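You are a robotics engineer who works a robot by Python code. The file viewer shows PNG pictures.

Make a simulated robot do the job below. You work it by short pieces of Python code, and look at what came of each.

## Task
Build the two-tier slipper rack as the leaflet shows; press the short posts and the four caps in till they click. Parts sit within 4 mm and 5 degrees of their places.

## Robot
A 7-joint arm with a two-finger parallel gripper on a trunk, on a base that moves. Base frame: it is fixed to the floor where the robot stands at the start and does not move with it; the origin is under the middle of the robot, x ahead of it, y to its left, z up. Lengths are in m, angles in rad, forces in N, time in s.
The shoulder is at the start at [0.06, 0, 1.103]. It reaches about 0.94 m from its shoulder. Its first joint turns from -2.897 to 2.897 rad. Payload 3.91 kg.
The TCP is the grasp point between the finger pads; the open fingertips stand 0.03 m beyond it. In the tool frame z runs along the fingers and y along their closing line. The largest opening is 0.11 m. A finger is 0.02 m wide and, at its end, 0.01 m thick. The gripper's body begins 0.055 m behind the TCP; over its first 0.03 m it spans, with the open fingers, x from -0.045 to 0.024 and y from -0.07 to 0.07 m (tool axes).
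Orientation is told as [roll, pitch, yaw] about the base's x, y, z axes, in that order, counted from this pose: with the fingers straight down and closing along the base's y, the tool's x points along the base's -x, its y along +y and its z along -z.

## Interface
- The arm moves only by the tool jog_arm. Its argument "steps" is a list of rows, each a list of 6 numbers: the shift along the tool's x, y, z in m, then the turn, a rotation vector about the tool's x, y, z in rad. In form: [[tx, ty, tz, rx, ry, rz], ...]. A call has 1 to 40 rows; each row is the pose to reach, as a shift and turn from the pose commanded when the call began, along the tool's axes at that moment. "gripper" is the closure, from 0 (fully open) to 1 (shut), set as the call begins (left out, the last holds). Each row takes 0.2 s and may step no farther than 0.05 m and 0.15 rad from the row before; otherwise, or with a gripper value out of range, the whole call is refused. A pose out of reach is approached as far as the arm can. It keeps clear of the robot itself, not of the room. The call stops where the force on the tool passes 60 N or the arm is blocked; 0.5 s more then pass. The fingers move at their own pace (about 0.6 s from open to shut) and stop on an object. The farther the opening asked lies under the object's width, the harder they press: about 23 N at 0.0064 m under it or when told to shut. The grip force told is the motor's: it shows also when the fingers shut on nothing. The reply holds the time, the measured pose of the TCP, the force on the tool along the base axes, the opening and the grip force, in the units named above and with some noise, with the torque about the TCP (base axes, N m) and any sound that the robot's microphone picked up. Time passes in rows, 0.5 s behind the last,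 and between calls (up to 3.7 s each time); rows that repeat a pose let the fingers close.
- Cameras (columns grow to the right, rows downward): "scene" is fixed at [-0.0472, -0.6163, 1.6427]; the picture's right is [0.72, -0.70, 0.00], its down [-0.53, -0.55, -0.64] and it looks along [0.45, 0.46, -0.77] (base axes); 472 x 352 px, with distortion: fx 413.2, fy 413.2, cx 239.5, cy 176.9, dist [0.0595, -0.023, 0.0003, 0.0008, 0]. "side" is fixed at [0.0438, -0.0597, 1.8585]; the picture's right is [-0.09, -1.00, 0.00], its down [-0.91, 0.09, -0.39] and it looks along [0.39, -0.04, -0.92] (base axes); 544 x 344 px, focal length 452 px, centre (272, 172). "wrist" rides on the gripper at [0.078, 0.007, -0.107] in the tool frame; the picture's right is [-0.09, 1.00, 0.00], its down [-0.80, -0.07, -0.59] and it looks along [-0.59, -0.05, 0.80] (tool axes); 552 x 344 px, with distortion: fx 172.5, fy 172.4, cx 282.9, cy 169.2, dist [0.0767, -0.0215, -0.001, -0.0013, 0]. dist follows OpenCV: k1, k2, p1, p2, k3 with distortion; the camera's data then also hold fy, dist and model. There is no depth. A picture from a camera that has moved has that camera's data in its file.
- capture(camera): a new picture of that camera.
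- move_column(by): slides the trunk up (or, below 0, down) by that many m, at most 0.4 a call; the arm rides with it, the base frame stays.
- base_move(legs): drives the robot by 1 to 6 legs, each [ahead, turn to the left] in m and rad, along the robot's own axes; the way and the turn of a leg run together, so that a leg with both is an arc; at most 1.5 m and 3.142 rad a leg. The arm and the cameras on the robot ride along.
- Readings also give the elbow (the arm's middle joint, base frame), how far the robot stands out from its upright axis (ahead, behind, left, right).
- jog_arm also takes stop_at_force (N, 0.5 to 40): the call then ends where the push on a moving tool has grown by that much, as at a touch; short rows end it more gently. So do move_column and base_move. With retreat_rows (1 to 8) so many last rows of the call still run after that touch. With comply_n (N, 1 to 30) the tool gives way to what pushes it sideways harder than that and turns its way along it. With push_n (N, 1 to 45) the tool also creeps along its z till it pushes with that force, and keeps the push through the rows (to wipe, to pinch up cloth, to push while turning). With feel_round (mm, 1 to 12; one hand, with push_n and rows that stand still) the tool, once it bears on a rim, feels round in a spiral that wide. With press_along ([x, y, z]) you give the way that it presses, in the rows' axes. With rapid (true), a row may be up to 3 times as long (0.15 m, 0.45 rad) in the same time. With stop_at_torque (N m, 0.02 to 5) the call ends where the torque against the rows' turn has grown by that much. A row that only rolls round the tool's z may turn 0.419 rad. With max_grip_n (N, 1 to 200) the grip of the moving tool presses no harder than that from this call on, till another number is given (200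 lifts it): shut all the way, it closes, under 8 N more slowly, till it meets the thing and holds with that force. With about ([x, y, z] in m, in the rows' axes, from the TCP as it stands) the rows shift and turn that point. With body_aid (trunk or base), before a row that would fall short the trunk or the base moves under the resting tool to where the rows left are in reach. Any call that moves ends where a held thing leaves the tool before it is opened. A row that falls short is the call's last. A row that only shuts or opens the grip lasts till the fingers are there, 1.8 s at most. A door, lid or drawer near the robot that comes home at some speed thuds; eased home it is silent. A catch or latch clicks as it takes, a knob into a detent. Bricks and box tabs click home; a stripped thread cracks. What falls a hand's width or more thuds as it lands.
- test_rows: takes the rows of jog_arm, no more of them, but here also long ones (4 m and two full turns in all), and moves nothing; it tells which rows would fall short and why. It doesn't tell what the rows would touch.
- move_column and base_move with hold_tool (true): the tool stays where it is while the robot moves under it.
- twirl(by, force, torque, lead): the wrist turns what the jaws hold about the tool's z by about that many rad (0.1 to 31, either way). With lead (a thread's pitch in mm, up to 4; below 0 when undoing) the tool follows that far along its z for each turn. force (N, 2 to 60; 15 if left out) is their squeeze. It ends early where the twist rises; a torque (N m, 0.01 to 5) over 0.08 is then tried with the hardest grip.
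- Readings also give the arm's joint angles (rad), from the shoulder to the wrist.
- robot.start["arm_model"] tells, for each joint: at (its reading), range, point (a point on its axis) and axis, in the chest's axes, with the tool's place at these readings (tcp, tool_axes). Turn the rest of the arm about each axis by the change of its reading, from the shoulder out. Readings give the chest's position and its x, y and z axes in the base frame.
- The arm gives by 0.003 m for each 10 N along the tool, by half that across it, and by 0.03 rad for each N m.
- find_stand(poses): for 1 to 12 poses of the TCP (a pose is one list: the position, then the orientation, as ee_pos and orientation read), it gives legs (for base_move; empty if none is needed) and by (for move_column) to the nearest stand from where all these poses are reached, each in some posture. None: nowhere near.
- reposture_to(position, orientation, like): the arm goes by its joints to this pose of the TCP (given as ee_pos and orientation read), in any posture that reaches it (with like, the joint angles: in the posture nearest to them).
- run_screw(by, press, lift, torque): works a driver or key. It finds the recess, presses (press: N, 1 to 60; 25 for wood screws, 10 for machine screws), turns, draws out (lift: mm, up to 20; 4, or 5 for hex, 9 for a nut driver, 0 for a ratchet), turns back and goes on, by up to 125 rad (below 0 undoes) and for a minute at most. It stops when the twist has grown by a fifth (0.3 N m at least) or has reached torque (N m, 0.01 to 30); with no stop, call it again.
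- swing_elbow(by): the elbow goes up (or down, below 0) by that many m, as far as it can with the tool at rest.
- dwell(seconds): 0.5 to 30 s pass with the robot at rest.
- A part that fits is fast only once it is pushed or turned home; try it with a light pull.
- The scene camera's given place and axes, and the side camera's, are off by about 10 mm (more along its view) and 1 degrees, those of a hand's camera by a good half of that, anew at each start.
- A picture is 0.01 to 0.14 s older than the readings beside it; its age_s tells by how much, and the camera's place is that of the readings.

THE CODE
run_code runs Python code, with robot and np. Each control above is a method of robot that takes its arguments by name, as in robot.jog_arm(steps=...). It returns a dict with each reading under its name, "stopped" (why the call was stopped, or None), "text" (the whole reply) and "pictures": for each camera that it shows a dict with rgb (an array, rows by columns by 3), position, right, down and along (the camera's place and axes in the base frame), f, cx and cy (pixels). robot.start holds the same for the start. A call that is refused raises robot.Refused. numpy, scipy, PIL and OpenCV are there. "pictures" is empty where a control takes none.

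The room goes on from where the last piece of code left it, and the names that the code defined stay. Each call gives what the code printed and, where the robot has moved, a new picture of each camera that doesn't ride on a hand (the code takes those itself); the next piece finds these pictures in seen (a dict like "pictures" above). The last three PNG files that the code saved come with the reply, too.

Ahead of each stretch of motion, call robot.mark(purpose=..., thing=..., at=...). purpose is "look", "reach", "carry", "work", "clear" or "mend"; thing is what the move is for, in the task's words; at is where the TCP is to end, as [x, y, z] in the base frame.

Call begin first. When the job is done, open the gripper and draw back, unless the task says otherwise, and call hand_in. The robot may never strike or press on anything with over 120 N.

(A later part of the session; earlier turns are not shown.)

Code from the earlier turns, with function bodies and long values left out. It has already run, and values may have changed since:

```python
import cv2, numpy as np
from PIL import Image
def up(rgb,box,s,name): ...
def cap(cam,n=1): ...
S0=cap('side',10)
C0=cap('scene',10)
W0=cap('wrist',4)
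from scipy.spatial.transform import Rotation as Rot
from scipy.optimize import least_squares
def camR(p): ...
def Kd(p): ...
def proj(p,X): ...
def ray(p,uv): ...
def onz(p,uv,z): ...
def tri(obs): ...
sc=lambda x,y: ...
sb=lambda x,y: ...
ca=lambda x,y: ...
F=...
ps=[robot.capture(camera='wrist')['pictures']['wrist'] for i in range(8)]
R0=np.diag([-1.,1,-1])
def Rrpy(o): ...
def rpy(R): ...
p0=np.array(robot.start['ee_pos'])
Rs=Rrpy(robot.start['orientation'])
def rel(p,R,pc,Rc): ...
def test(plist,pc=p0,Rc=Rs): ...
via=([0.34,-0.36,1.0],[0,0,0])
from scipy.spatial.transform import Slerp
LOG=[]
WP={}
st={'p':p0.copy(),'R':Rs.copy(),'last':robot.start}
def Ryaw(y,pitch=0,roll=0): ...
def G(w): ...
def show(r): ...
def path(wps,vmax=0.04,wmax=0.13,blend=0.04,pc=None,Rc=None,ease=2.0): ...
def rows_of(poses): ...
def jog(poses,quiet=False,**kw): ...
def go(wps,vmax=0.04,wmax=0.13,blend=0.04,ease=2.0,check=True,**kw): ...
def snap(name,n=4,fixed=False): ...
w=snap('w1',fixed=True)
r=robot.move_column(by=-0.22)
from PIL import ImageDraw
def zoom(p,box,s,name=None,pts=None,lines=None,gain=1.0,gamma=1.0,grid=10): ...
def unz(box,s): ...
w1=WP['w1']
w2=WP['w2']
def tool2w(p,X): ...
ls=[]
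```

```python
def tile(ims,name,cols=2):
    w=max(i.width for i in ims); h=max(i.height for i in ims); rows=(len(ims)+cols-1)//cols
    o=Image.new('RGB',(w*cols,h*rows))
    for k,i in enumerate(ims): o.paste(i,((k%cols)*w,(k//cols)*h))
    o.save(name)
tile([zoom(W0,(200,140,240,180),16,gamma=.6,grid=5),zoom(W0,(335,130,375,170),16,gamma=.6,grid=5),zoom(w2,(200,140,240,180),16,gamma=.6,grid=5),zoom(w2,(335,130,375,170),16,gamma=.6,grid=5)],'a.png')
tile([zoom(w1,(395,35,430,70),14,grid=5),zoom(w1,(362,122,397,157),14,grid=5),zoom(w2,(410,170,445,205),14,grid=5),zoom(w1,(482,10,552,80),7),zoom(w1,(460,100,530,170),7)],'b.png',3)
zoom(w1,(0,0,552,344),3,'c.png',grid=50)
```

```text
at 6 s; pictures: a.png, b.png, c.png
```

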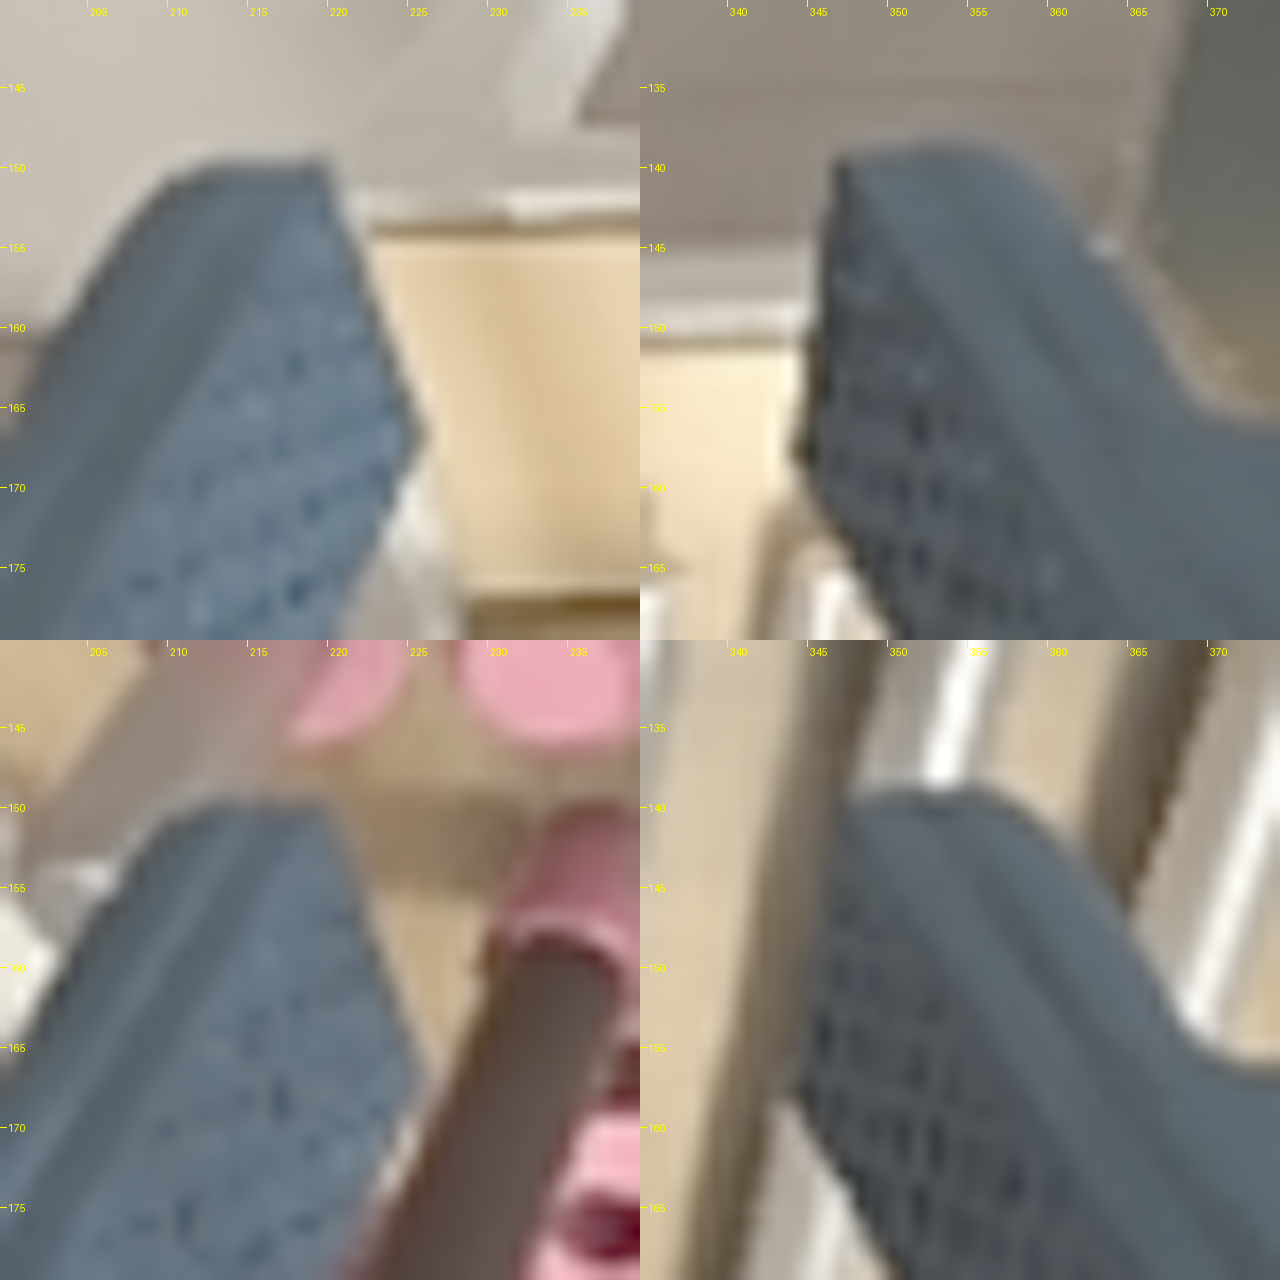

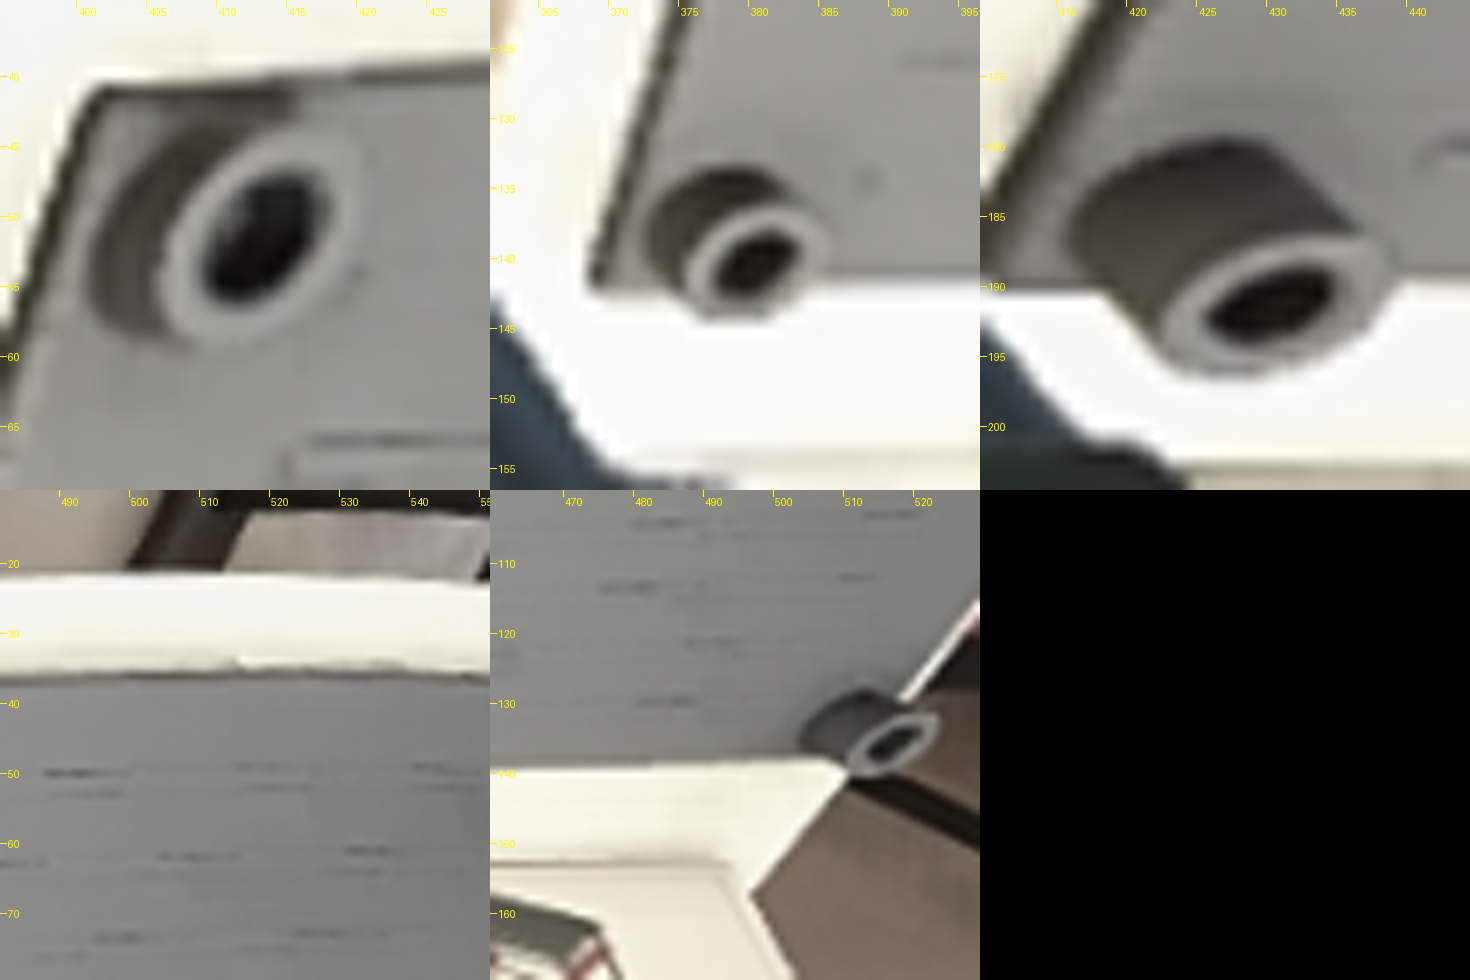

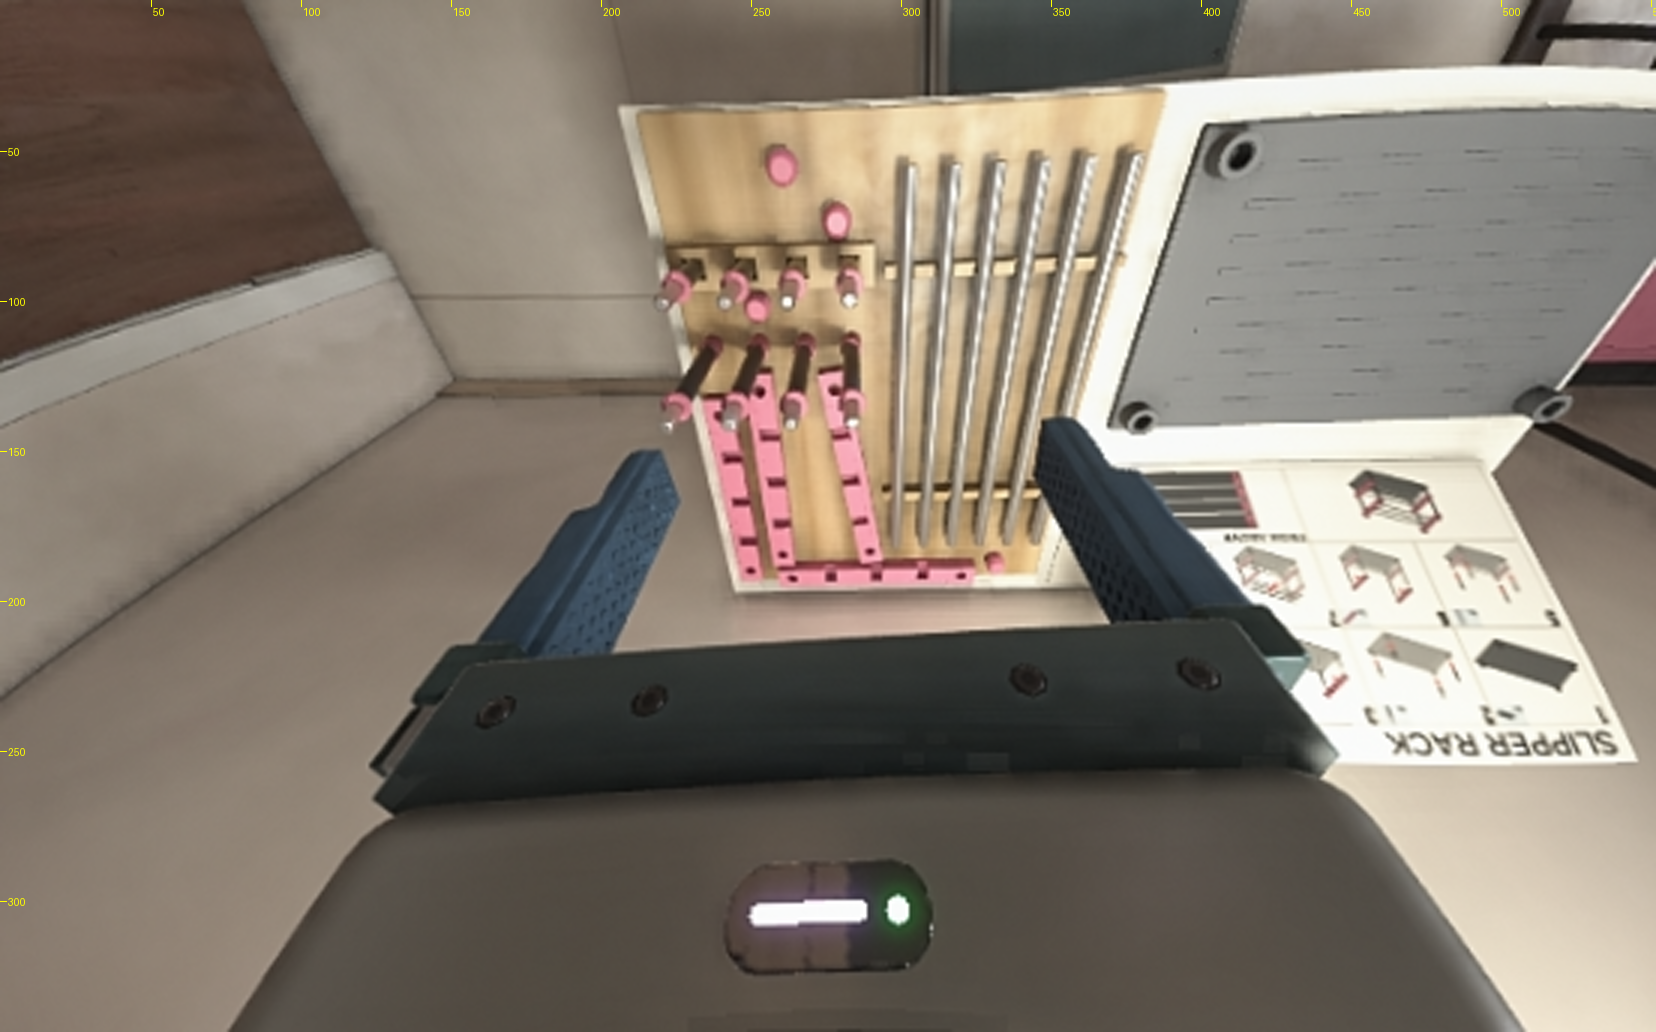

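```python
def blob(p,uv,r,dark=True,ch=0,it=3):
    """subpixel centre of a dark or bright spot"""
    a=p['f32'][:,:,ch] if ch is not None else p['f32'].mean(2)
    s=8; u,v=uv
    for i in range(it):
        g=np.arange(-r*s,r*s+1)/s; X,Y=np.meshgrid(u+g,v+g); m=(X-u)**2+(Y-v)**2<=r*r
        b=cv2.remap(a.astype(np.float32),X.astype(np.float32),Y.astype(np.float32),cv2.INTER_CUBIC,borderMode=cv2.BORDER_REPLICATE)
        if not dark: b=-b
        ring=m&((X-u)**2+(Y-v)**2>=(r-0.8)**2)
        hi=np.median(b[ring]); lo=np.percentile(b[m],2)
        wgt=np.clip((hi-b)/(hi-lo+1e-6)-0.3,0,0.4)*m
        n,lab=cv2.connectedComponents((wgt>0).astype(np.uint8)); k=lab[lab.shape[0]//2,lab.shape[1]//2]
        if k>0: wgt=wgt*(lab==k)
        u,v=(X*wgt).sum()/wgt.sum(),(Y*wgt).sum()/wgt.sum()
    return (float(u),float(v))
OBS={'S0':{},'C0':{},'w0':{},'w1':{},'w2':{}}; PIC={'S0':S0,'C0':C0}
for k,(a,b) in F.items():
    if k in('kFL','kNL'): b=unz((90,80),7)(*{'kFL':(571,103),'kNL':(142,320)}[k])
    sg=0.6 if k[:3] in('rod','boa','tab') else 0.3
    OBS['S0'][k]=(*a,sg); OBS['C0'][k]=(*b,sg)
OBS['C0']['C2']=(*ca(846,678),.3); OBS['S0']['cap2']=(*sc(897,828),.6)
f=unz((205,40),9)
for k,v in dict(cap4=(499,146),cap3=(665,307),cap2=(424,571),cap1=(1140,1337),s1=(703,541),s2=(517,545),s3=(330,549),s4=(143,550),l1=(714,908),l2=(528,912),l3=(343,916),l4=(159,920),C2=(434,815),B2=(659,810),C1=(503,1304),B1=(765,1294),D1=(407,1352),A2=(533,1376),A1=(1038,1367),stNL=(780,375),stFL=(779,503)).items(): OBS['w1'][k]=(*f(*v),.3)
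f=unz((150,50),9)
for k,v in dict(cap4=(842,197),cap3=(1135,455),cap2=(756,828),s1=(1200,946),s2=(853,950),s4=(152,957),C2=(792,1142),B2=(1134,1136),stNL=(1322,543),stFL=(1320,724)).items(): OBS['w2'][k]=(*f(*v),.3)
f=unz((120,20),4)
OBS['w1'].update(kNR=(413.4,51.5,.3),kFR=(380.5,140.4,.3),kFL=(517.2,135.8,1.5),boardNL=(*f(1074,40),.6),tabFR=(*f(499,710),.6),boardNR=(*f(371,68),.6))
OBS['w2'].update(kFR=(430.3,191.3,.3),boardNL=(*f(1413,27),.6),boardNR=(*f(153,74),.6))
OBS['S0']['boardNR']=(*sc(1113,1168),.6)
f=unz((215,135),9)
for k,v in dict(cap4=(396,292),cap3=(522,373),cap2=(337,511),s1=(545,640),s2=(407,645),s3=(263,650),s4=(123,653),D2=(241,690)).items(): OBS['w0'][k]=(*f(*v),.4)
for nm in OBS:
    p=PIC.get(nm) or WP[nm]
    for k in OBS[nm]:
        if k[0] in 'ABCD' or k[0]=='k':
            rr={'S0':3.6,'C0':3.8,'w0':2.6,'w1':3.0,'w2':4.2}[nm]
            if k[0]=='k': rr={'S0':4.3,'C0':4.3,'w1':6.5 if k=='kNR' else 4.3,'w2':6}[nm]
            if k=='B2' or (k=='kFL' and nm=='w1') or (k=='D2' and nm=='S0'): continue
            o=OBS[nm][k]; n=blob(p,o[:2],rr); 
            if np.hypot(n[0]-o[0],n[1]-o[1])<0.6: OBS[nm][k]=(*n,0.2)
            else: print('kept',nm,k,o,n)
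M0p=np.array([0.0778,0.0074,-0.107]); M0R=Rot.from_rotvec([-0.4818,-0.5258,1.5963]).as_matrix()
def toolpose(p):
    R=camR(p)@M0R.T; return p['position']-R@M0p,R
FING=[((.01,-.055,.03),(220.1,149.4)),((-.01,-.055,.03),(226.3,166.8)),((.01,.055,.03),(346.5,139.2)),((-.01,.055,.03),(343.7,158.3))]
def setpose(p,pos,R):
    q=dict(p); q['position']=pos; q['right'],q['down'],q['along']=R.T; return q
rv=lambda v:Rot.from_rotvec(v).as_matrix()
CAL={'side':np.zeros(6),'scene':np.zeros(6),'mount':np.zeros(6),'d':{}}
def fixcam(p,d): return setpose(p,p['position']+d[:3],rv(d[3:])@camR(p))
def wcam(p,m=None,d=None):
    m=CAL['mount'] if m is None else m; d=np.zeros(6) if d is None else d
    t,R=toolpose(p); t=t+d[:3]; R=rv(d[3:])@R
    return setpose(p,t+R@(M0p+m[:3]),R@rv(m[3:])@M0R)
def tcam(m=None):
    m=CAL['mount'] if m is None else m
    return setpose(W0,M0p+m[:3],rv(m[3:])@M0R)
def cam(nm):
    if nm in PIC: return fixcam(PIC[nm],CAL['side' if nm[0]=='S' else 'scene'])
    return wcam(WP[nm],d=CAL['d'].get(nm))
PT={}
def BA(extra=None,verbose=True,sp=0.0006,sr=0.001):
    wn=[n for n in OBS if n not in PIC]
    names=sorted({k for n in OBS for k in OBS[n]}); names=[k for k in names if sum(k in OBS[n] for n in OBS)>=2]
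    X0=[PT[k] if k in PT else tri([(cam(n),OBS[n][k][:2]) for n in OBS if k in OBS[n]])[0] for k in names]
    x0=np.r_[CAL['side'],CAL['scene'],CAL['mount'],np.concatenate([CAL['d'].get(n,np.zeros(6)) for n in wn]),np.ravel(X0)]
    idx={k:i for i,k in enumerate(names)}; o=18+6*len(wn)
    pre={n:([idx[k] for k in OBS[n] if k in idx],np.array([OBS[n][k] for k in OBS[n] if k in idx])) for n in OBS}
    def res(x,det=False):
        X=x[o:].reshape(-1,3); r=[x[0:3]/.012,x[3:6]/.015,x[6:9]/.012,x[9:12]/.015,x[12:15]/.005,x[15:18]/.009]; D={}
        for n in OBS:
            if n in PIC: c=fixcam(PIC[n],x[0:6] if n[0]=='S' else x[6:12])
            else:
                d=x[18+6*wn.index(n):24+6*wn.index(n)]; c=wcam(WP[n],x[12:18],d); r+= [d[:3]/sp,d[3:]/sr]
            ii,ob=pre[n]
            if len(ii)==0: continue
            e=proj(c,X[ii])-ob[:,:2]; r.append((e/ob[:,2:3]).ravel()); D[n]=dict(zip([names[i] for i in ii],e.round(2).tolist()))
        e=proj(tcam(x[12:18]),[a for a,b in FING])-np.array([b for a,b in FING]); r.append(e.ravel()/0.4); D['fing']=e.round(2).tolist()
        if extra: r.append(np.array(extra({k:X[i] for k,i in idx.items()})))
        return D if det else np.concatenate(r)
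    s=least_squares(res,x0,loss='soft_l1',f_scale=2,x_scale=0.001); x=s.x
    CAL.update(side=x[0:6],scene=x[6:12],mount=x[12:18]); 
    for i,n in enumerate(wn): CAL['d'][n]=x[18+6*i:24+6*i]
    for k,i in idx.items(): PT[k]=x[o+3*i:o+3*i+3]
    C=np.linalg.inv(s.jac.T@s.jac); sd=np.sqrt(np.diag(C))
    print('cost',s.cost,'n',len(s.fun),'-',len(x)); print('side',CAL['side'],'\nscene',CAL['scene'],'\nmount',CAL['mount'],'sd',sd[12:18])
    if verbose:
        for n in wn: print(n,CAL['d'][n])
        for n,d in res(x,True).items(): print(n,d)
        for k,i in idx.items(): print(k,PT[k],(sd[o+3*i:o+3*i+3]*1000).round(1))
def ex(P):
    r=[]
    for grp in (['A1','A2','B1','B2','C1','C2','D1','D2'],['kFR','kNR','kFL','kNL'],['s1','s2','s3','s4'],['l1','l2','l3','l4'],['cap1','cap2','cap3','cap4']):
        z=np.array([P[k][2] for k in grp]); r+=list((z-z.mean())/0.0003)
    return r
BA(ex)
for a,b in [('A1','A2'),('B1','B2'),('C1','C2'),('D1','D2'),('kFR','kNR'),('kFL','kNL'),('kFR','kFL'),('kNR','kNL'),('kNR','kFL'),('kFR','kNL')]:
    d=PT[a]-PT[b]; print(a,b,np.linalg.norm(d).round(4),np.degrees(np.arctan2(d[1],d[0])).round(2))
```

```text
kept S0 kNR (260.5, 251.83333333333331, 0.3) (260.7250514643202, 250.67449869779088)
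kept w1 C2 (252.77777777777777, 130.11111111111111, 0.3) (252.04539547678607, 129.91995156547006)
kept w2 C2 (237.55555555555554, 176.44444444444446, 0.3) (236.643381242984, 176.11179371736355)
cost 33.943540752855306 n 282 - 138
side [ 0.0037  0.0041 -0.0083 -0.0069  0.0176 -0.0027] 
scene [ 0.0005  0.0069 -0.0082  0.0046  0.0038  0.0045] 
mount [ 0.0053  0.0004  0.0032  0.0036 -0.0085  0.0027] sd [0.0004 0.0005 0.0005 0.0025 0.0023 0.0025]
w0 [-0.0002  0.     -0.0004  0.0003  0.0005 -0.0001]
w1 [ 0.0003 -0.0002  0.0002  0.     -0.0003  0.0004]
w2 [-0.0001  0.0001  0.0002 -0.0004 -0.0003 -0.0003]
S0 {'A1': [0.05, -0.08], 'A2': [0.05, -0.06], 'B1': [-0.0, -0.11], 'C1': [0.02, -0.05], 'D1': [-0.02, -0.02], 'D2': [-0.09, 0.07], 'cap1': [0.2, 0.44], 'cap3': [-0.11, 0.22], 'cap4': [0.2, 0.36], 's1': [0.02, -0.5], 's2': [0.17, -0.29], 's3': [0.29, -0.11], 's4': [-0.23, 0.11], 'l1': [0.05, -0.0], 'l2': [-0.13, 0.13], 'l3': [0.1, -0.07], 'l4': [-0.14, 0.08], 'kFR': [-0.12, 0.33], 'kNR': [-0.02, -0.13], 'kFL': [0.0, -0.01], 'kNL': [-0.0, 0.0], 'rod1n': [0.05, -0.34], 'rod6n': [0.08, -0.49], 'rod1f': [-0.02, 0.06], 'rod6f': [-0.05, 0.19], 'boardNL': [-0.02, -0.29], 'boardFL': [0.12, -0.45], 'tabFR': [-0.05, 0.2], 'cap2': [-0.5, 0.38], 'boardNR': [-0.54, 0.06]}
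C0 {'A1': [-0.06, 0.02], 'A2': [-0.02, -0.01], 'B1': [-0.05, 0.03], 'C1': [-0.04, -0.04], 'D1': [-0.01, -0.0], 'D2': [0.08, -0.01], 'cap1': [0.19, 0.02], 'cap3': [-0.08, 0.34], 'cap4': [-0.02, 0.13], 's1': [0.13, 0.07], 's2': [-0.01, 0.38], 's3': [-0.14, 0.0], 's4': [-0.39, -0.05], 'l1': [0.12, -0.1], 'l2': [0.22, -0.0], 'l3': [-0.03, 0.01], 'l4': [0.08, -0.18], 'kFR': [0.08, 0.01], 'kNR': [0.07, -0.07], 'kFL': [-0.02, 0.0], 'kNL': [0.01, 0.0], 'rod1n': [-0.31, 0.18], 'rod6n': [-0.39, 0.23], 'rod1f': [0.05, -0.04], 'rod6f': [0.15, -0.11], 'boardNL': [0.05, -0.57], 'boardFL': [-0.39, 0.27], 'tabFR': [0.15, -0.13], 'C2': [-0.01, -0.15]}
w0 {'cap4': [-0.05, 0.17], 'cap3': [0.01, 0.08], 'cap2': [-0.19, 0.07], 's1': [-0.06, 0.18], 's2': [-0.23, -0.07], 's3': [0.2, -0.28], 's4': [0.2, -0.28], 'D2': [0.03, -0.12]}
w1 {'cap4': [-0.07, 0.05], 'cap3': [-0.06, 0.19], 'cap2': [-0.09, -0.13], 'cap1': [0.68, 0.86], 's1': [0.04, 0.09], 's2': [0.02, 0.14], 's3': [0.05, 0.1], 's4': [0.07, 0.22], 'l1': [0.07, -0.17], 'l2': [0.04, -0.07], 'l3': [0.08, -0.04], 'l4': [-0.21, -0.09], 'C2': [-0.2, -0.1], 'B2': [0.07, 0.03], 'C1': [-0.06, -0.05], 'B1': [-0.03, -0.09], 'D1': [-0.04, -0.03], 'A2': [0.03, -0.09], 'A1': [0.01, -0.02], 'stNL': [-0.11, 0.02], 'stFL': [0.04, -0.01], 'kNR': [-0.02, -0.12], 'kFR': [0.0, 0.09], 'kFL': [-0.3, -0.01], 'boardNL': [0.17, 0.16], 'tabFR': [0.02, -0.05], 'boardNR': [-0.31, 0.34]}
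w2 {'cap4': [0.22, 0.13], 'cap3': [0.07, 0.12], 'cap2': [0.03, 0.15], 's1': [0.08, -0.43], 's2': [0.28, -0.13], 's4': [-0.43, 0.27], 'C2': [-0.09, -0.07], 'B2': [-0.05, -0.02], 'stNL': [0.07, -0.01], 'stFL': [-0.03, 0.0], 'kFR': [-0.05, 0.1], 'boardNL': [-0.27, -0.46], 'boardNR': [-0.09, -0.13]}
fing [[-0.12, -0.46], [0.28, 0.32], [0.02, -0.21], [-0.14, 0.34]]
A1 [ 0.706  -0.2463  0.7848] [2.2 1.6 1.9]
A2 [ 0.6918 -0.4659  0.7848] [2.2 1.5 1.9]
B1 [ 0.6531 -0.3621  0.7848] [2.  1.4 1.9]
B2 [ 0.4345 -0.3827  0.7848] [1.4 1.  1.9]
C1 [ 0.649  -0.4725  0.7848] [2.  1.5 1.9]
C2 [ 0.4295 -0.4587  0.7848] [1.2 1.1 1.9]
D1 [ 0.6728 -0.5181  0.7848] [2.1 1.6 1.9]
D2 [ 0.4533 -0.5054  0.7849] [1.4 1.2 1.9]
boardFL [ 0.7346 -0.1441  0.7608] [4.1 2.3 4.8]
boardNL [ 0.2345 -0.1139  0.7639] [1.1 1.7 2.4]
boardNR [ 0.2102 -0.5089  0.7652] [1.1 2.8 5.4]
cap1 [ 0.6933 -0.2023  0.7877] [2.3 1.7 1.7]
cap2 [ 0.3513 -0.445   0.7877] [1.1 1.  1.7]
cap3 [ 0.29   -0.3655  0.7878] [0.9 0.8 1.7]
cap4 [ 0.251  -0.4041  0.7878] [0.8 0.8 1.7]
kFL [0.5206 0.3047 0.7896] [2.4 3.  1.8]
kFR [ 0.498  -0.0737  0.7896] [1.6 1.5 1.8]
kNL [0.3014 0.3183 0.7896] [2.1 3.1 1.8]
kNR [ 0.2784 -0.0598  0.7896] [1.1 1.5 1.8]
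l1 [ 0.3946 -0.3611  0.9333] [1.1 0.8 1.5]
l2 [ 0.392  -0.4064  0.9334] [1.1 0.8 1.5]
l3 [ 0.3895 -0.4512  0.9333] [1.1 0.9 1.5]
l4 [ 0.3869 -0.4961  0.9333] [1.1 1.  1.5]
rod1f [ 0.656  -0.1593  0.7862] [3.4 2.1 4.3]
rod1n [ 0.2686 -0.1352  0.7869] [1.7 1.7 3.8]
rod6f [ 0.6459 -0.3298  0.7863] [3.3 1.7 4.2]
rod6n [ 0.2585 -0.305   0.7878] [1.6 1.3 3.7]
s1 [ 0.3248 -0.3577  0.8818] [0.9 0.6 1.3]
s2 [ 0.322  -0.4023  0.8819] [0.9 0.7 1.3]
s3 [ 0.3193 -0.4471  0.8817] [0.9 0.8 1.3]
s4 [ 0.3166 -0.4917  0.8816] [0.9 0.9 1.3]
stFL [ 0.3451 -0.3369  0.7742] [2.1 0.9 5. ]
stNL [ 0.3113 -0.335   0.7735] [1.9 0.9 6.1]
tabFR [ 0.738  -0.5586  0.7578] [3.9 2.1 4.2]
A1 A2 0.2201 86.28
B1 B2 0.2196 5.41
C1 C2 0.22 -3.6
D1 D2 0.2199 -3.31
kFR kNR 0.2201 -3.62
kFL kNL 0.2196 -3.55
kFR kFL 0.3791 -93.41
kNR kNL 0.3789 -93.48
kNR kFL 0.4377 -123.6
kFR kNL 0.4386 -63.37
at 6 s; pictures: none, as the robot has not moved
```

```python
def circ(c,r,n=33,R=np.eye(3)):
    a=np.linspace(0,2*np.pi,n); return np.array(c)+np.c_[r*np.cos(a),r*np.sin(a),0*a]@R.T
c=cam('w2')
def atxy(c,uv,xy):
    v=ray(c,uv)[0]; t=(np.array(xy)-c['position'][:2])@v[:2]/(v[:2]@v[:2]); return c['position']+t*v
f=unz((150,50),9)
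for k,uv in [('s1',(1201,790)),('s2',(904,795)),('s3',(604,803)),('s4',(297,808))]: print(k,atxy(c,f(*uv),PT[k][:2]))
print(onz(c,[f(1155,597),f(1248,596),f(1250,690),f(893,600),f(995,599),f(1005,692),f(640,605),f(740,604),f(757,695),f(378,605),f(482,607),f(512,700)],0.776))
ls=[]
for k in ['s1','s2','s3','s4']:
    x,y,z=PT[k]
    for zz,r in[(z,.004),(0.842,.005),(0.842,.011),(0.838,.011),(0.776,.007)]: ls.append(proj(c,circ([x,y,zz],r)))
for k in ['l1','l2','l3','l4']:
    x,y,z=PT[k]
    for zz,r in[(0.905,.005),(0.905,.011),(0.782,.009),(0.764,.009)]: ls.append(proj(c,circ([x,y,zz],r)))
zoom(w2,(150,100,310,220),10,'a.png',lines=ls)
c=cam('C0'); ls=[]
for k in ['s1','s2','s3','s4']:
    x,y,z=PT[k]
    for zz,r in[(z,.004),(0.842,.011),(0.776,.007)]: ls.append(proj(c,circ([x,y,zz],r)))
for k in ['l1','l2','l3','l4']:
    x,y,z=PT[k]
    for zz,r in[(0.905,.011),(0.782,.009),(0.764,.009)]: ls.append(proj(c,circ([x,y,zz],r)))
zoom(C0,(265,205,385,335),10,'b.png',lines=ls,gamma=.7)
```

```text
s1 [ 0.3248 -0.3578  0.8386]
s2 [ 0.3218 -0.4027  0.8386]
s3 [ 0.3191 -0.4473  0.8397]
s4 [ 0.3163 -0.4919  0.8404]
[[ 0.3174 -0.3656  0.776 ]
 [ 0.3187 -0.3489  0.776 ]
 [ 0.3364 -0.3497  0.776 ]
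 [ 0.3141 -0.4126  0.776 ]
 [ 0.3154 -0.3943  0.776 ]
 [ 0.3328 -0.3955  0.776 ]
 [ 0.3116 -0.4579  0.776 ]
 [ 0.3127 -0.4401  0.776 ]
 [ 0.3298 -0.4417  0.776 ]
 [ 0.3084 -0.5038  0.776 ]
 [ 0.31   -0.4858  0.776 ]
 [ 0.3274 -0.4869  0.776 ]]
at 6 s; pictures: a.png, b.png
```

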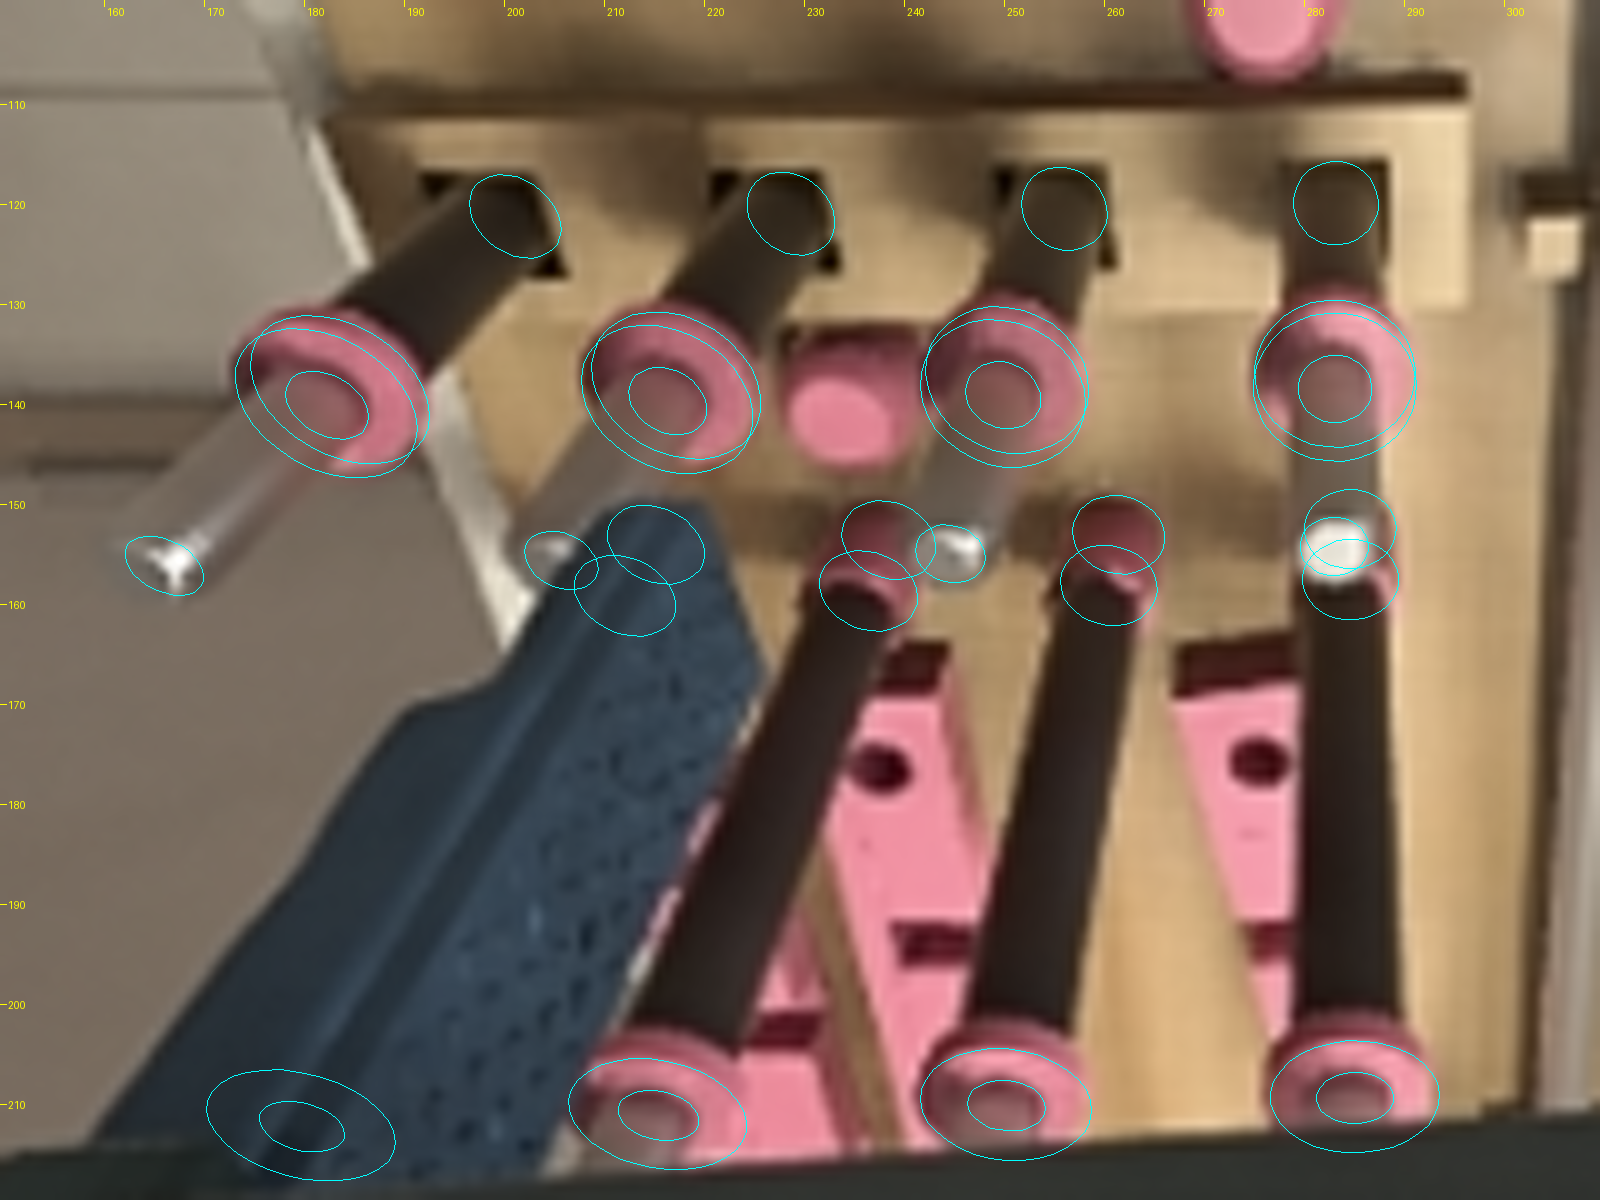

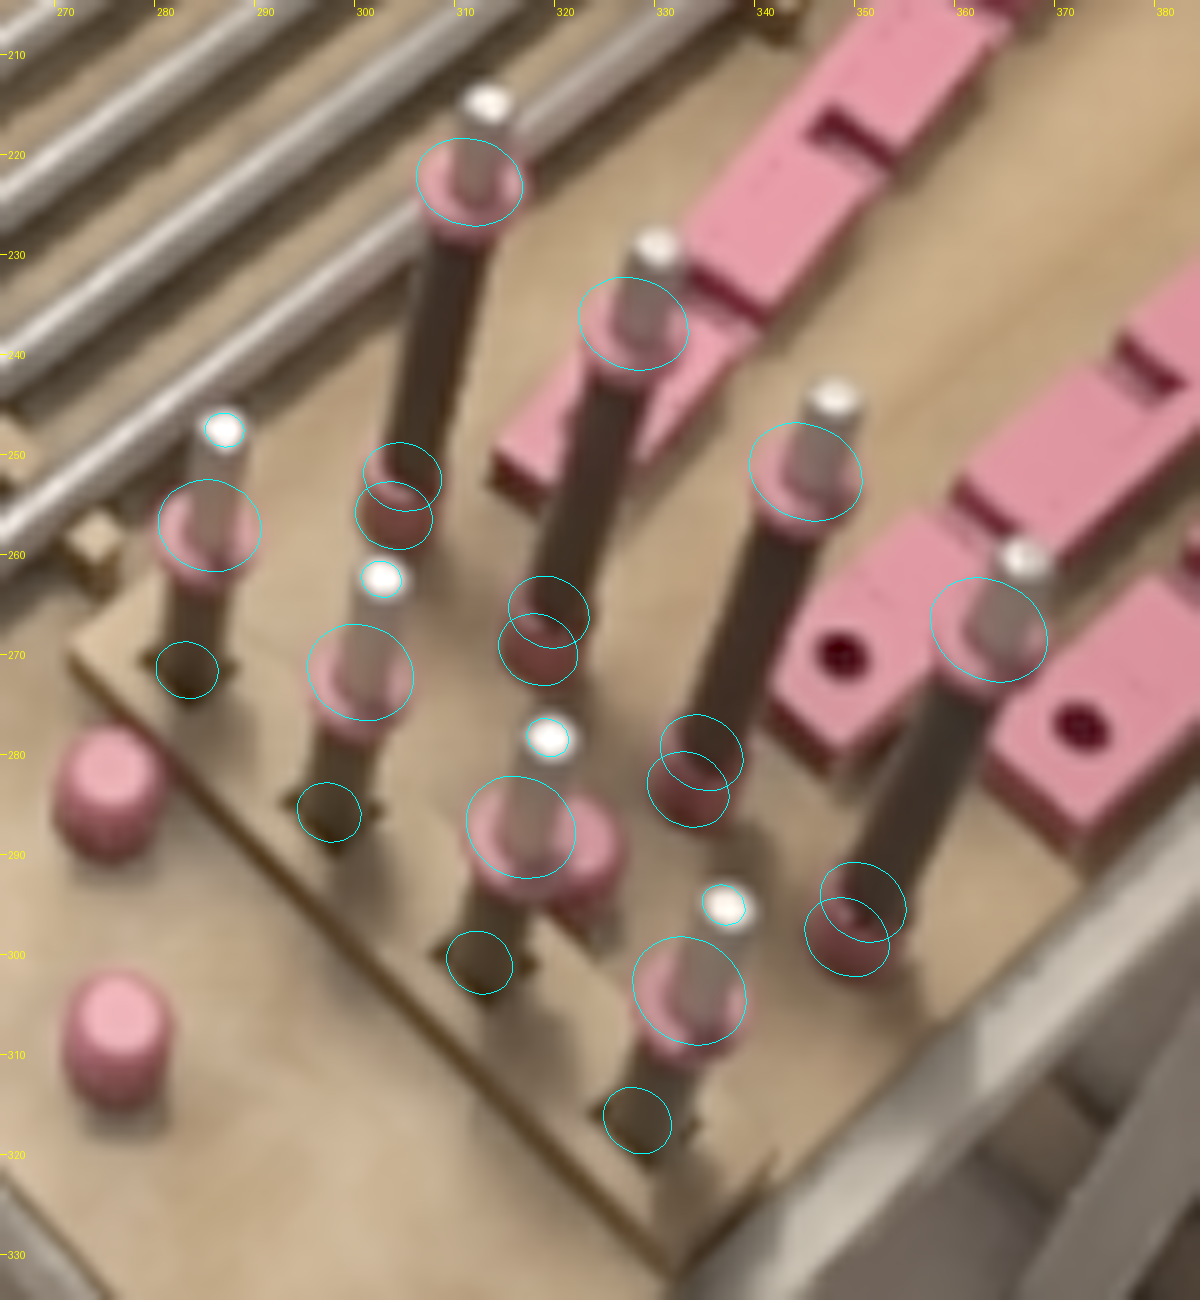

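```python
def sync(pr=True):
    p=robot.capture(camera='wrist')['pictures']['wrist']; t,R=toolpose(p)
    if pr: print('   sync',t,'rpy',rpy(R),'vs cmd',((t-st['p'])*1000).round(1),(Rot.from_matrix(R@st['R'].T).as_rotvec()*1000).round(1))
    st['p'],st['R']=t,R
def hold(n,**kw): return jog([(st['p'],st['R'])]*n,**kw)
sync()
x,y=PT['s1'][:2]
go([([x,y,0.925],Ryaw(0)),([x,y,0.874],None)],vmax=0.012,blend=0.012,gripper=G(0.036))
g=snap('g1'); sync()
c=cam('g1'); ls=[proj(c,circ([x,y,zz],r)) for zz,r in[(0.882,.005),(0.841,.0055),(0.841,.011),(0.776,.007)]]
zoom(g,(200,90,370,230),8,'a.png',lines=ls,gamma=.7)
```

```text
sync [ 0.3012 -0.3555  0.9492] rpy [-0.0001 -0.0002  0.0014] vs cmd [ 1.2 -0.5 -0.8] [-0.1 -0.2  1.4]
t 7.8 pos [0.3241, -0.3561, 0.8745] ori [-0.001, -0.002, 0.002] F [0.0, 0.1, 0.3] T [-0.01, 0.01, -0.01] w 0.0363 g 0.1 stop None
   q [0.058, 0.449, -1.107, 1.908, 0.459, 1.068, -1.356] elbow [0.2372, -0.0436, 1.2155] chest [-0.0005, -0.0009, 0.8832] ["joints allow a turn about the tool's z of: [5.061, -1.92]"]
g1 cam in read tool [ 0.077   0.0076 -0.1056] [-0.4809 -0.5264  1.5963] | in cmd tool [ 0.0779  0.0092 -0.1059] [-0.4821 -0.5281  1.5937]
   sync [ 0.3249 -0.356   0.8731] rpy [-0.0019 -0.0018  0.0017] vs cmd [ 0.1  1.7 -0.9] [-1.9 -1.8  1.7]
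at 8 s; pictures: scene, side, a.png
```

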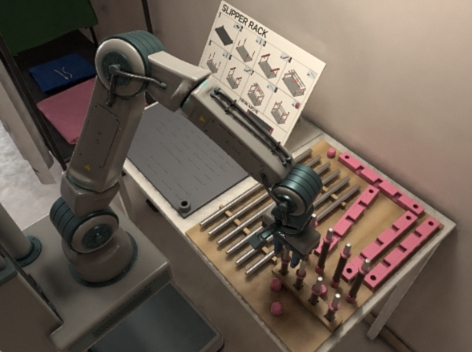

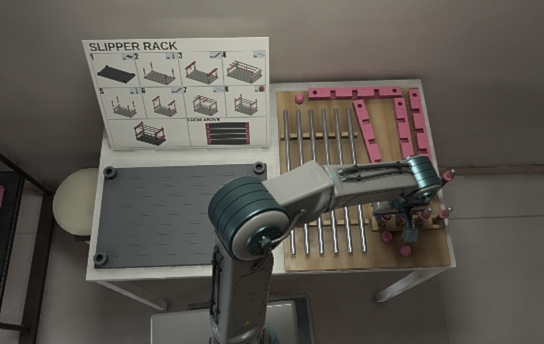

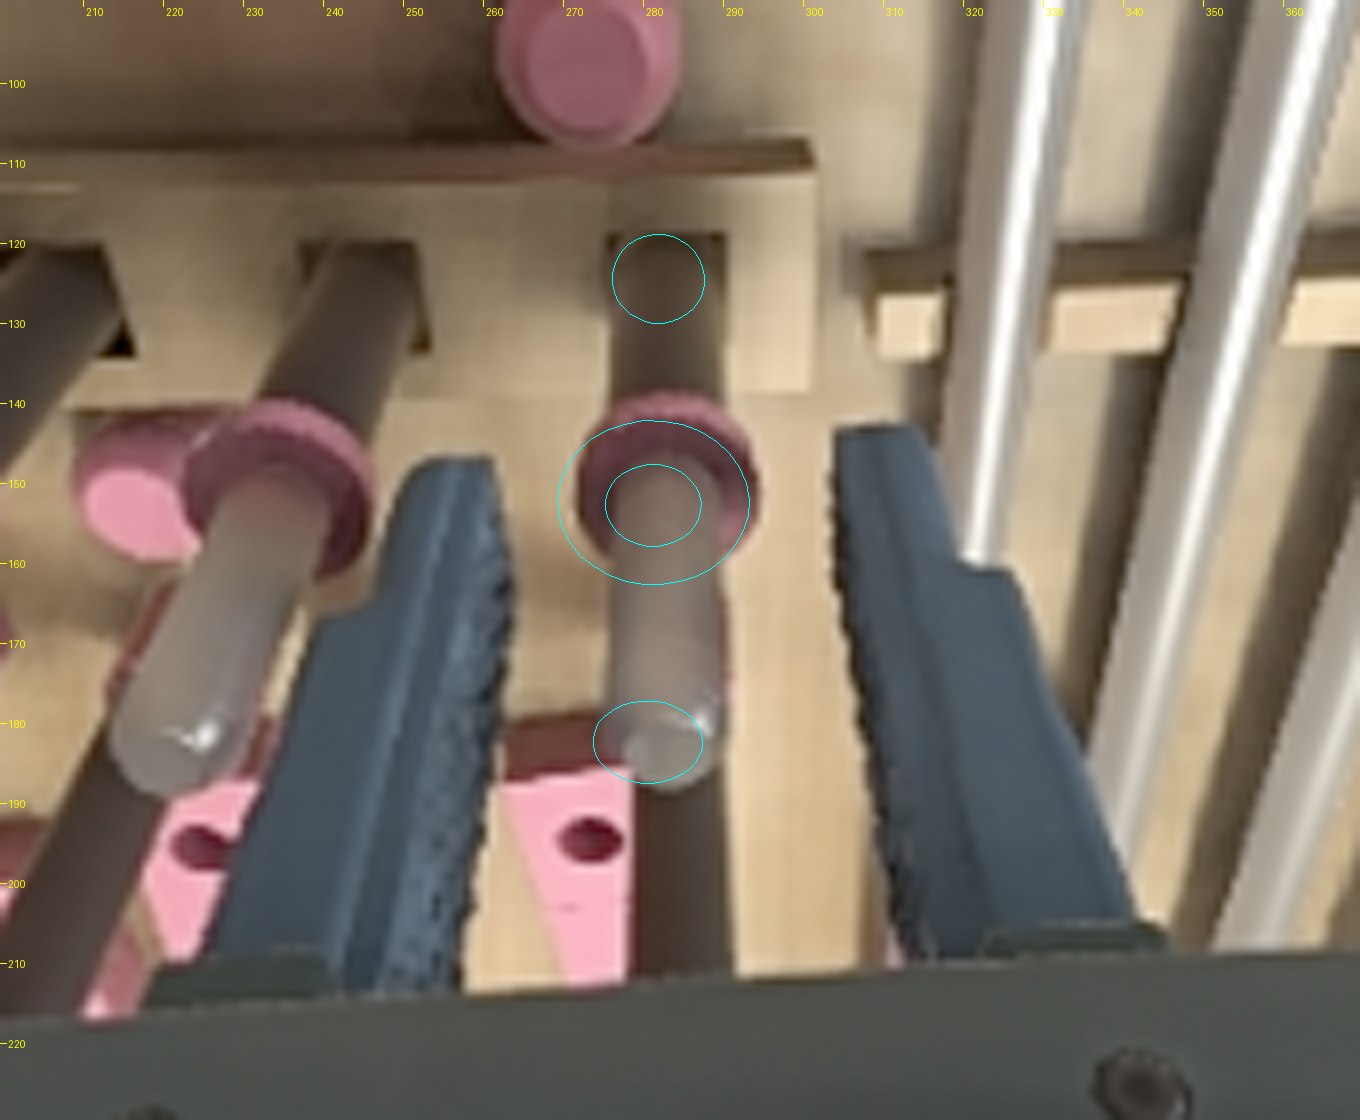

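```python
S,C=cam('S0'),cam('C0')
fa=unz((75,30),7); fb=unz((180,0),7)
LF={}
for k,a,b in [('TL',(48,70),(295,2)),('TR',(1358,48),(1022,447)),('BR',(1365,820),(667,1138)),('BL',(265,842),(75,640))]:
    X,e=tri([(S,fa(*a)),(C,fb(*b))]); LF[k]=X; print(k,X,e)
# chain of commanded poses: true = E o nominal
CH=[]
def newchain(p,R): CH.append({'nom':(np.array(p,float),R.copy()),'s':[],'E':(np.zeros(3),np.eye(3),np.array(p,float))})
def applyE(E,pose): t,Q,c=E; return c+t+Q@(pose[0]-c),Q@pose[1]
def invE(E,pose): t,Q,c=E; return c+Q.T@(pose[0]-c-t),Q.T@pose[1]
def refit(ch):
    S_=ch['s'][-16:]; c=np.mean([n[0] for n,m in S_],0); A=[];b=[]
    for n,m in S_:
        d=n[0]-c; K=np.array([[0,d[2],-d[1]],[-d[2],0,d[0]],[d[1],-d[0],0]])
        A.append(np.c_[np.eye(3),K]/.0007); b.append((m[0]-n[0])/.0007)
        A.append(np.c_[np.zeros((3,3)),np.eye(3)]/.002); b.append(Rot.from_matrix(m[1]@n[1].T).as_rotvec()/.002)
    x=np.linalg.lstsq(np.vstack(A),np.concatenate(b),rcond=None)[0]; ch['E']=(x[:3],rv(x[3:]),c)
def campose(p):
    R=camR(p)@M0R.T; return p['position']-R@M0p,R
def absorb(r,pr=True,use=True):
    ch=CH[-1]; pe=(np.array(r['ee_pos']),Rrpy(r['orientation'])); pc=campose(robot.capture(camera='wrist')['pictures']['wrist'])
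    old=applyE(ch['E'],ch['nom'])
    if use: ch['s']+=[(ch['nom'],pe),(ch['nom'],pc)]; refit(ch)
    st['p'],st['R']=applyE(ch['E'],ch['nom']); st['meas']=((pe[0]+pc[0])/2,pc[1]@rv(Rot.from_matrix(pc[1].T@pe[1]).as_rotvec()/2))
    if pr: print('   est',st['p'],rpy(st['R']),'ee-',((pe[0]-old[0])*1e3).round(1),'cam-',((pc[0]-old[0])*1e3).round(1),'rot',(Rot.from_matrix(st['meas'][1]@old[1].T).as_rotvec()*1e3).round(1))
def jog(poses,quiet=False,contact=False,**kw):
    r=robot.jog_arm(steps=rows_of(poses),**kw)
    st['last']=r; LOG.append((poses[-1],{k:v for k,v in r.items() if k!='pictures'}))
    if not quiet: show(r)
    if r['stopped'] is None and not any(k in kw for k in('push_n','comply_n')):
        CH[-1]['nom']=invE(CH[-1]['E'],(np.array(poses[-1][0],float),poses[-1][1])); absorb(r,not quiet,use=not contact)
    else:
        newchain(r['ee_pos'],Rrpy(r['orientation'])); absorb(r,not quiet)
    return r
def toolpose(p):
    if 'tp' in p: return p['tp']
    if 'ch' in p:
        t,R=applyE(p['E'],p['nom']); return t,R
    return campose(p)
def snap(name,n=4,fixed=False):
    p=cap('wrist',n); p['ee']=np.array(st['last']['ee_pos']); p['ori']=np.array(st['last']['orientation']); p['width']=st['last']['width']
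    p['ch']=len(CH)-1; p['nom']=CH[-1]['nom']; p['E']=CH[-1]['E']; p['meas']=st['meas']; WP[name]=p
    if fixed: p['side']=cap('side',n); p['scene']=cap('scene',n)
    return p
def smooth():
    for p in WP.values():
        if 'ch' in p and any(n is p['nom'] for n,m in CH[p['ch']]['s'][-12:]): p['E']=CH[p['ch']]['E']
noms={'w0':(p0,Rs),'w1':(np.array([.30,-.355,1.17]),Ryaw(0)),'w2':(np.array([.30,-.355,.95]),Ryaw(0)),'g1':(np.array([.3236,-.3572,.8748]),Ryaw(-.0014))}
newchain(*noms['g1']); CH[0]['nom']=noms['g1']
for k,n in noms.items():
    p=WP[k]; CH[0]['s']+=[(n,(p['ee'],Rrpy(p['ori']))),(n,campose(p))]; p['ch']=0; p['nom']=n
refit(CH[0]); st['p'],st['R']=applyE(CH[0]['E'],CH[0]['nom']); print(CH[0]['E'],st['p'],rpy(st['R']))
for k in noms: WP[k]['E']=CH[0]['E']
f=unz((200,90),8)
OBS['g1']={'cap3':(*f(588,62),.3),'B2':(*blob(WP['g1'],f(590,840),5.0),.25),'stNL':(*f(817,172),.4),'stFL':(*f(812,392),.4),'s1':(*f(664,750),.7),'s2':(*f(178,752),.7)}
BA(ex,verbose=False,sp=.0004,sr=.0015)
for k in ['s1','s2','s3','s4','kFL','kNL','kFR','kNR','cap3','B2']: print(k,PT[k])
print(CAL['d'])
```

```text
TL [0.7452 0.2991 1.0195] [[0.02, -0.12], [-0.07, 0.06]]
TR [ 0.7135 -0.12    1.022 ] [[-0.0, 0.01], [0.01, -0.01]]
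BR [ 0.5634 -0.109   0.7625] [[0.09, -0.37], [-0.3, 0.2]]
BL [0.5949 0.3063 0.7601] [[0.14, -0.61], [-0.42, 0.27]]
(array([ 0.0008,  0.0007, -0.0004]), array([[ 1.    , -0.0013, -0.0002],
       [ 0.0013,  1.    ,  0.0007],
       [ 0.0002, -0.0007,  1.    ]]), array([ 0.2374, -0.3438,  1.027 ])) [ 0.3245 -0.3565  0.8745] [-0.0007 -0.0002 -0.0001]
cost 36.31412084936378 n 300 - 144
side [ 0.0014  0.0013 -0.0083 -0.004   0.0159 -0.0002] 
scene [ 0.0003  0.0065 -0.0094  0.0061  0.0024  0.0066] 
mount [ 0.0055 -0.0001  0.0033  0.0013 -0.0104  0.001 ] sd [0.0004 0.0004 0.0005 0.002  0.0018 0.0024]
s1 [ 0.3246 -0.3567  0.8828]
s2 [ 0.3217 -0.4012  0.8828]
s3 [ 0.3191 -0.4459  0.8826]
s4 [ 0.3165 -0.4902  0.8824]
kFL [0.5193 0.3063 0.791 ]
kNL [0.3    0.3192 0.791 ]
kFR [ 0.4972 -0.0723  0.7911]
kNR [ 0.2776 -0.0591  0.791 ]
cap3 [ 0.2898 -0.3641  0.7886]
B2 [ 0.4342 -0.3812  0.7858]
{'w0': array([ 0.    ,  0.    , -0.0001,  0.0005,  0.0004, -0.0001]), 'w1': array([0.    , 0.0001, 0.    , 0.0007, 0.0002, 0.0002]), 'w2': array([ 0.    , -0.    ,  0.0003, -0.0008, -0.0006, -0.0001]), 'g1': array([-0.0001, -0.0001, -0.0002, -0.0005, -0.0003,  0.0002])}
at 8 s; pictures: none, as the robot has not moved
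```

```python
hold(1,gripper=1.0,contact=True)
robot.mark(purpose='carry',thing='short post',at=[0.519,0.306,0.88])
p=st['p'].copy()
go([(p+[0,0,0.085],None),([0.33,-0.27,0.965],None),([0.385,0.08,0.965],None)],blend=[0.035,0.04])
m=snap('m1',fixed=True)
c=cam('m1'); pts=proj(c,[PT[k] for k in ['kFL','kNL','kFR','kNR']]); print(pts)
zoom(m,(0,0,552,230),3,'a.png',pts=pts,grid=50)
zoom(m,(240,90,330,220),9,'b.png',gamma=.7)
```

```text
t 8.3 pos [0.3241, -0.3562, 0.8745] ori [-0.001, -0.002, 0.002] F [0.7, -0.1, 0.6] T [-0.01, -0.03, 0.02] w 0.0112 g 22.8 stop None
   q [0.059, 0.449, -1.107, 1.908, 0.459, 1.068, -1.358] elbow [0.2372, -0.0436, 1.2155] chest [-0.0005, -0.0008, 0.8832] ['mean force: [-0.02, 0.23, -0.38]', "joints allow a turn about the tool's z of: [5.061, -1.92]"]
   est [ 0.3245 -0.3565  0.8745] [-0.0007 -0.0002 -0.0001] ee- [-0.4  0.3  0. ] cam- [ 0.4  0.4 -1.3] rot [-0.7 -1.6  2.5]
t 11.8 pos [0.3847, 0.0812, 0.9645] ori [-0.001, -0.002, 0.002] F [-1.5, 0.0, 0.3] T [0.02, -0.03, -0.01] w 0.0112 g 23.5 stop None
   q [-0.689, -0.124, -0.407, 2.061, -0.052, 1.194, 0.304] elbow [0.0619, -0.0203, 1.2633] chest [-0.0005, -0.0008, 0.8829] ["joints allow a turn about the tool's z of: [2.618, -4.538]"]
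   est [0.385  0.0802 0.9651] [-0.0006 -0.0004  0.0001] ee- [-0.3  1.2 -0.5] cam- [0.8 0.4 0.9] rot [ 0.2 -1.   1.7]
[[406.7352 164.0281]
 [486.5425   5.513 ]
 [211.6021 168.74  ]
 [156.5103  18.7416]]
at 12 s; pictures: scene, side, a.png, b.png
```

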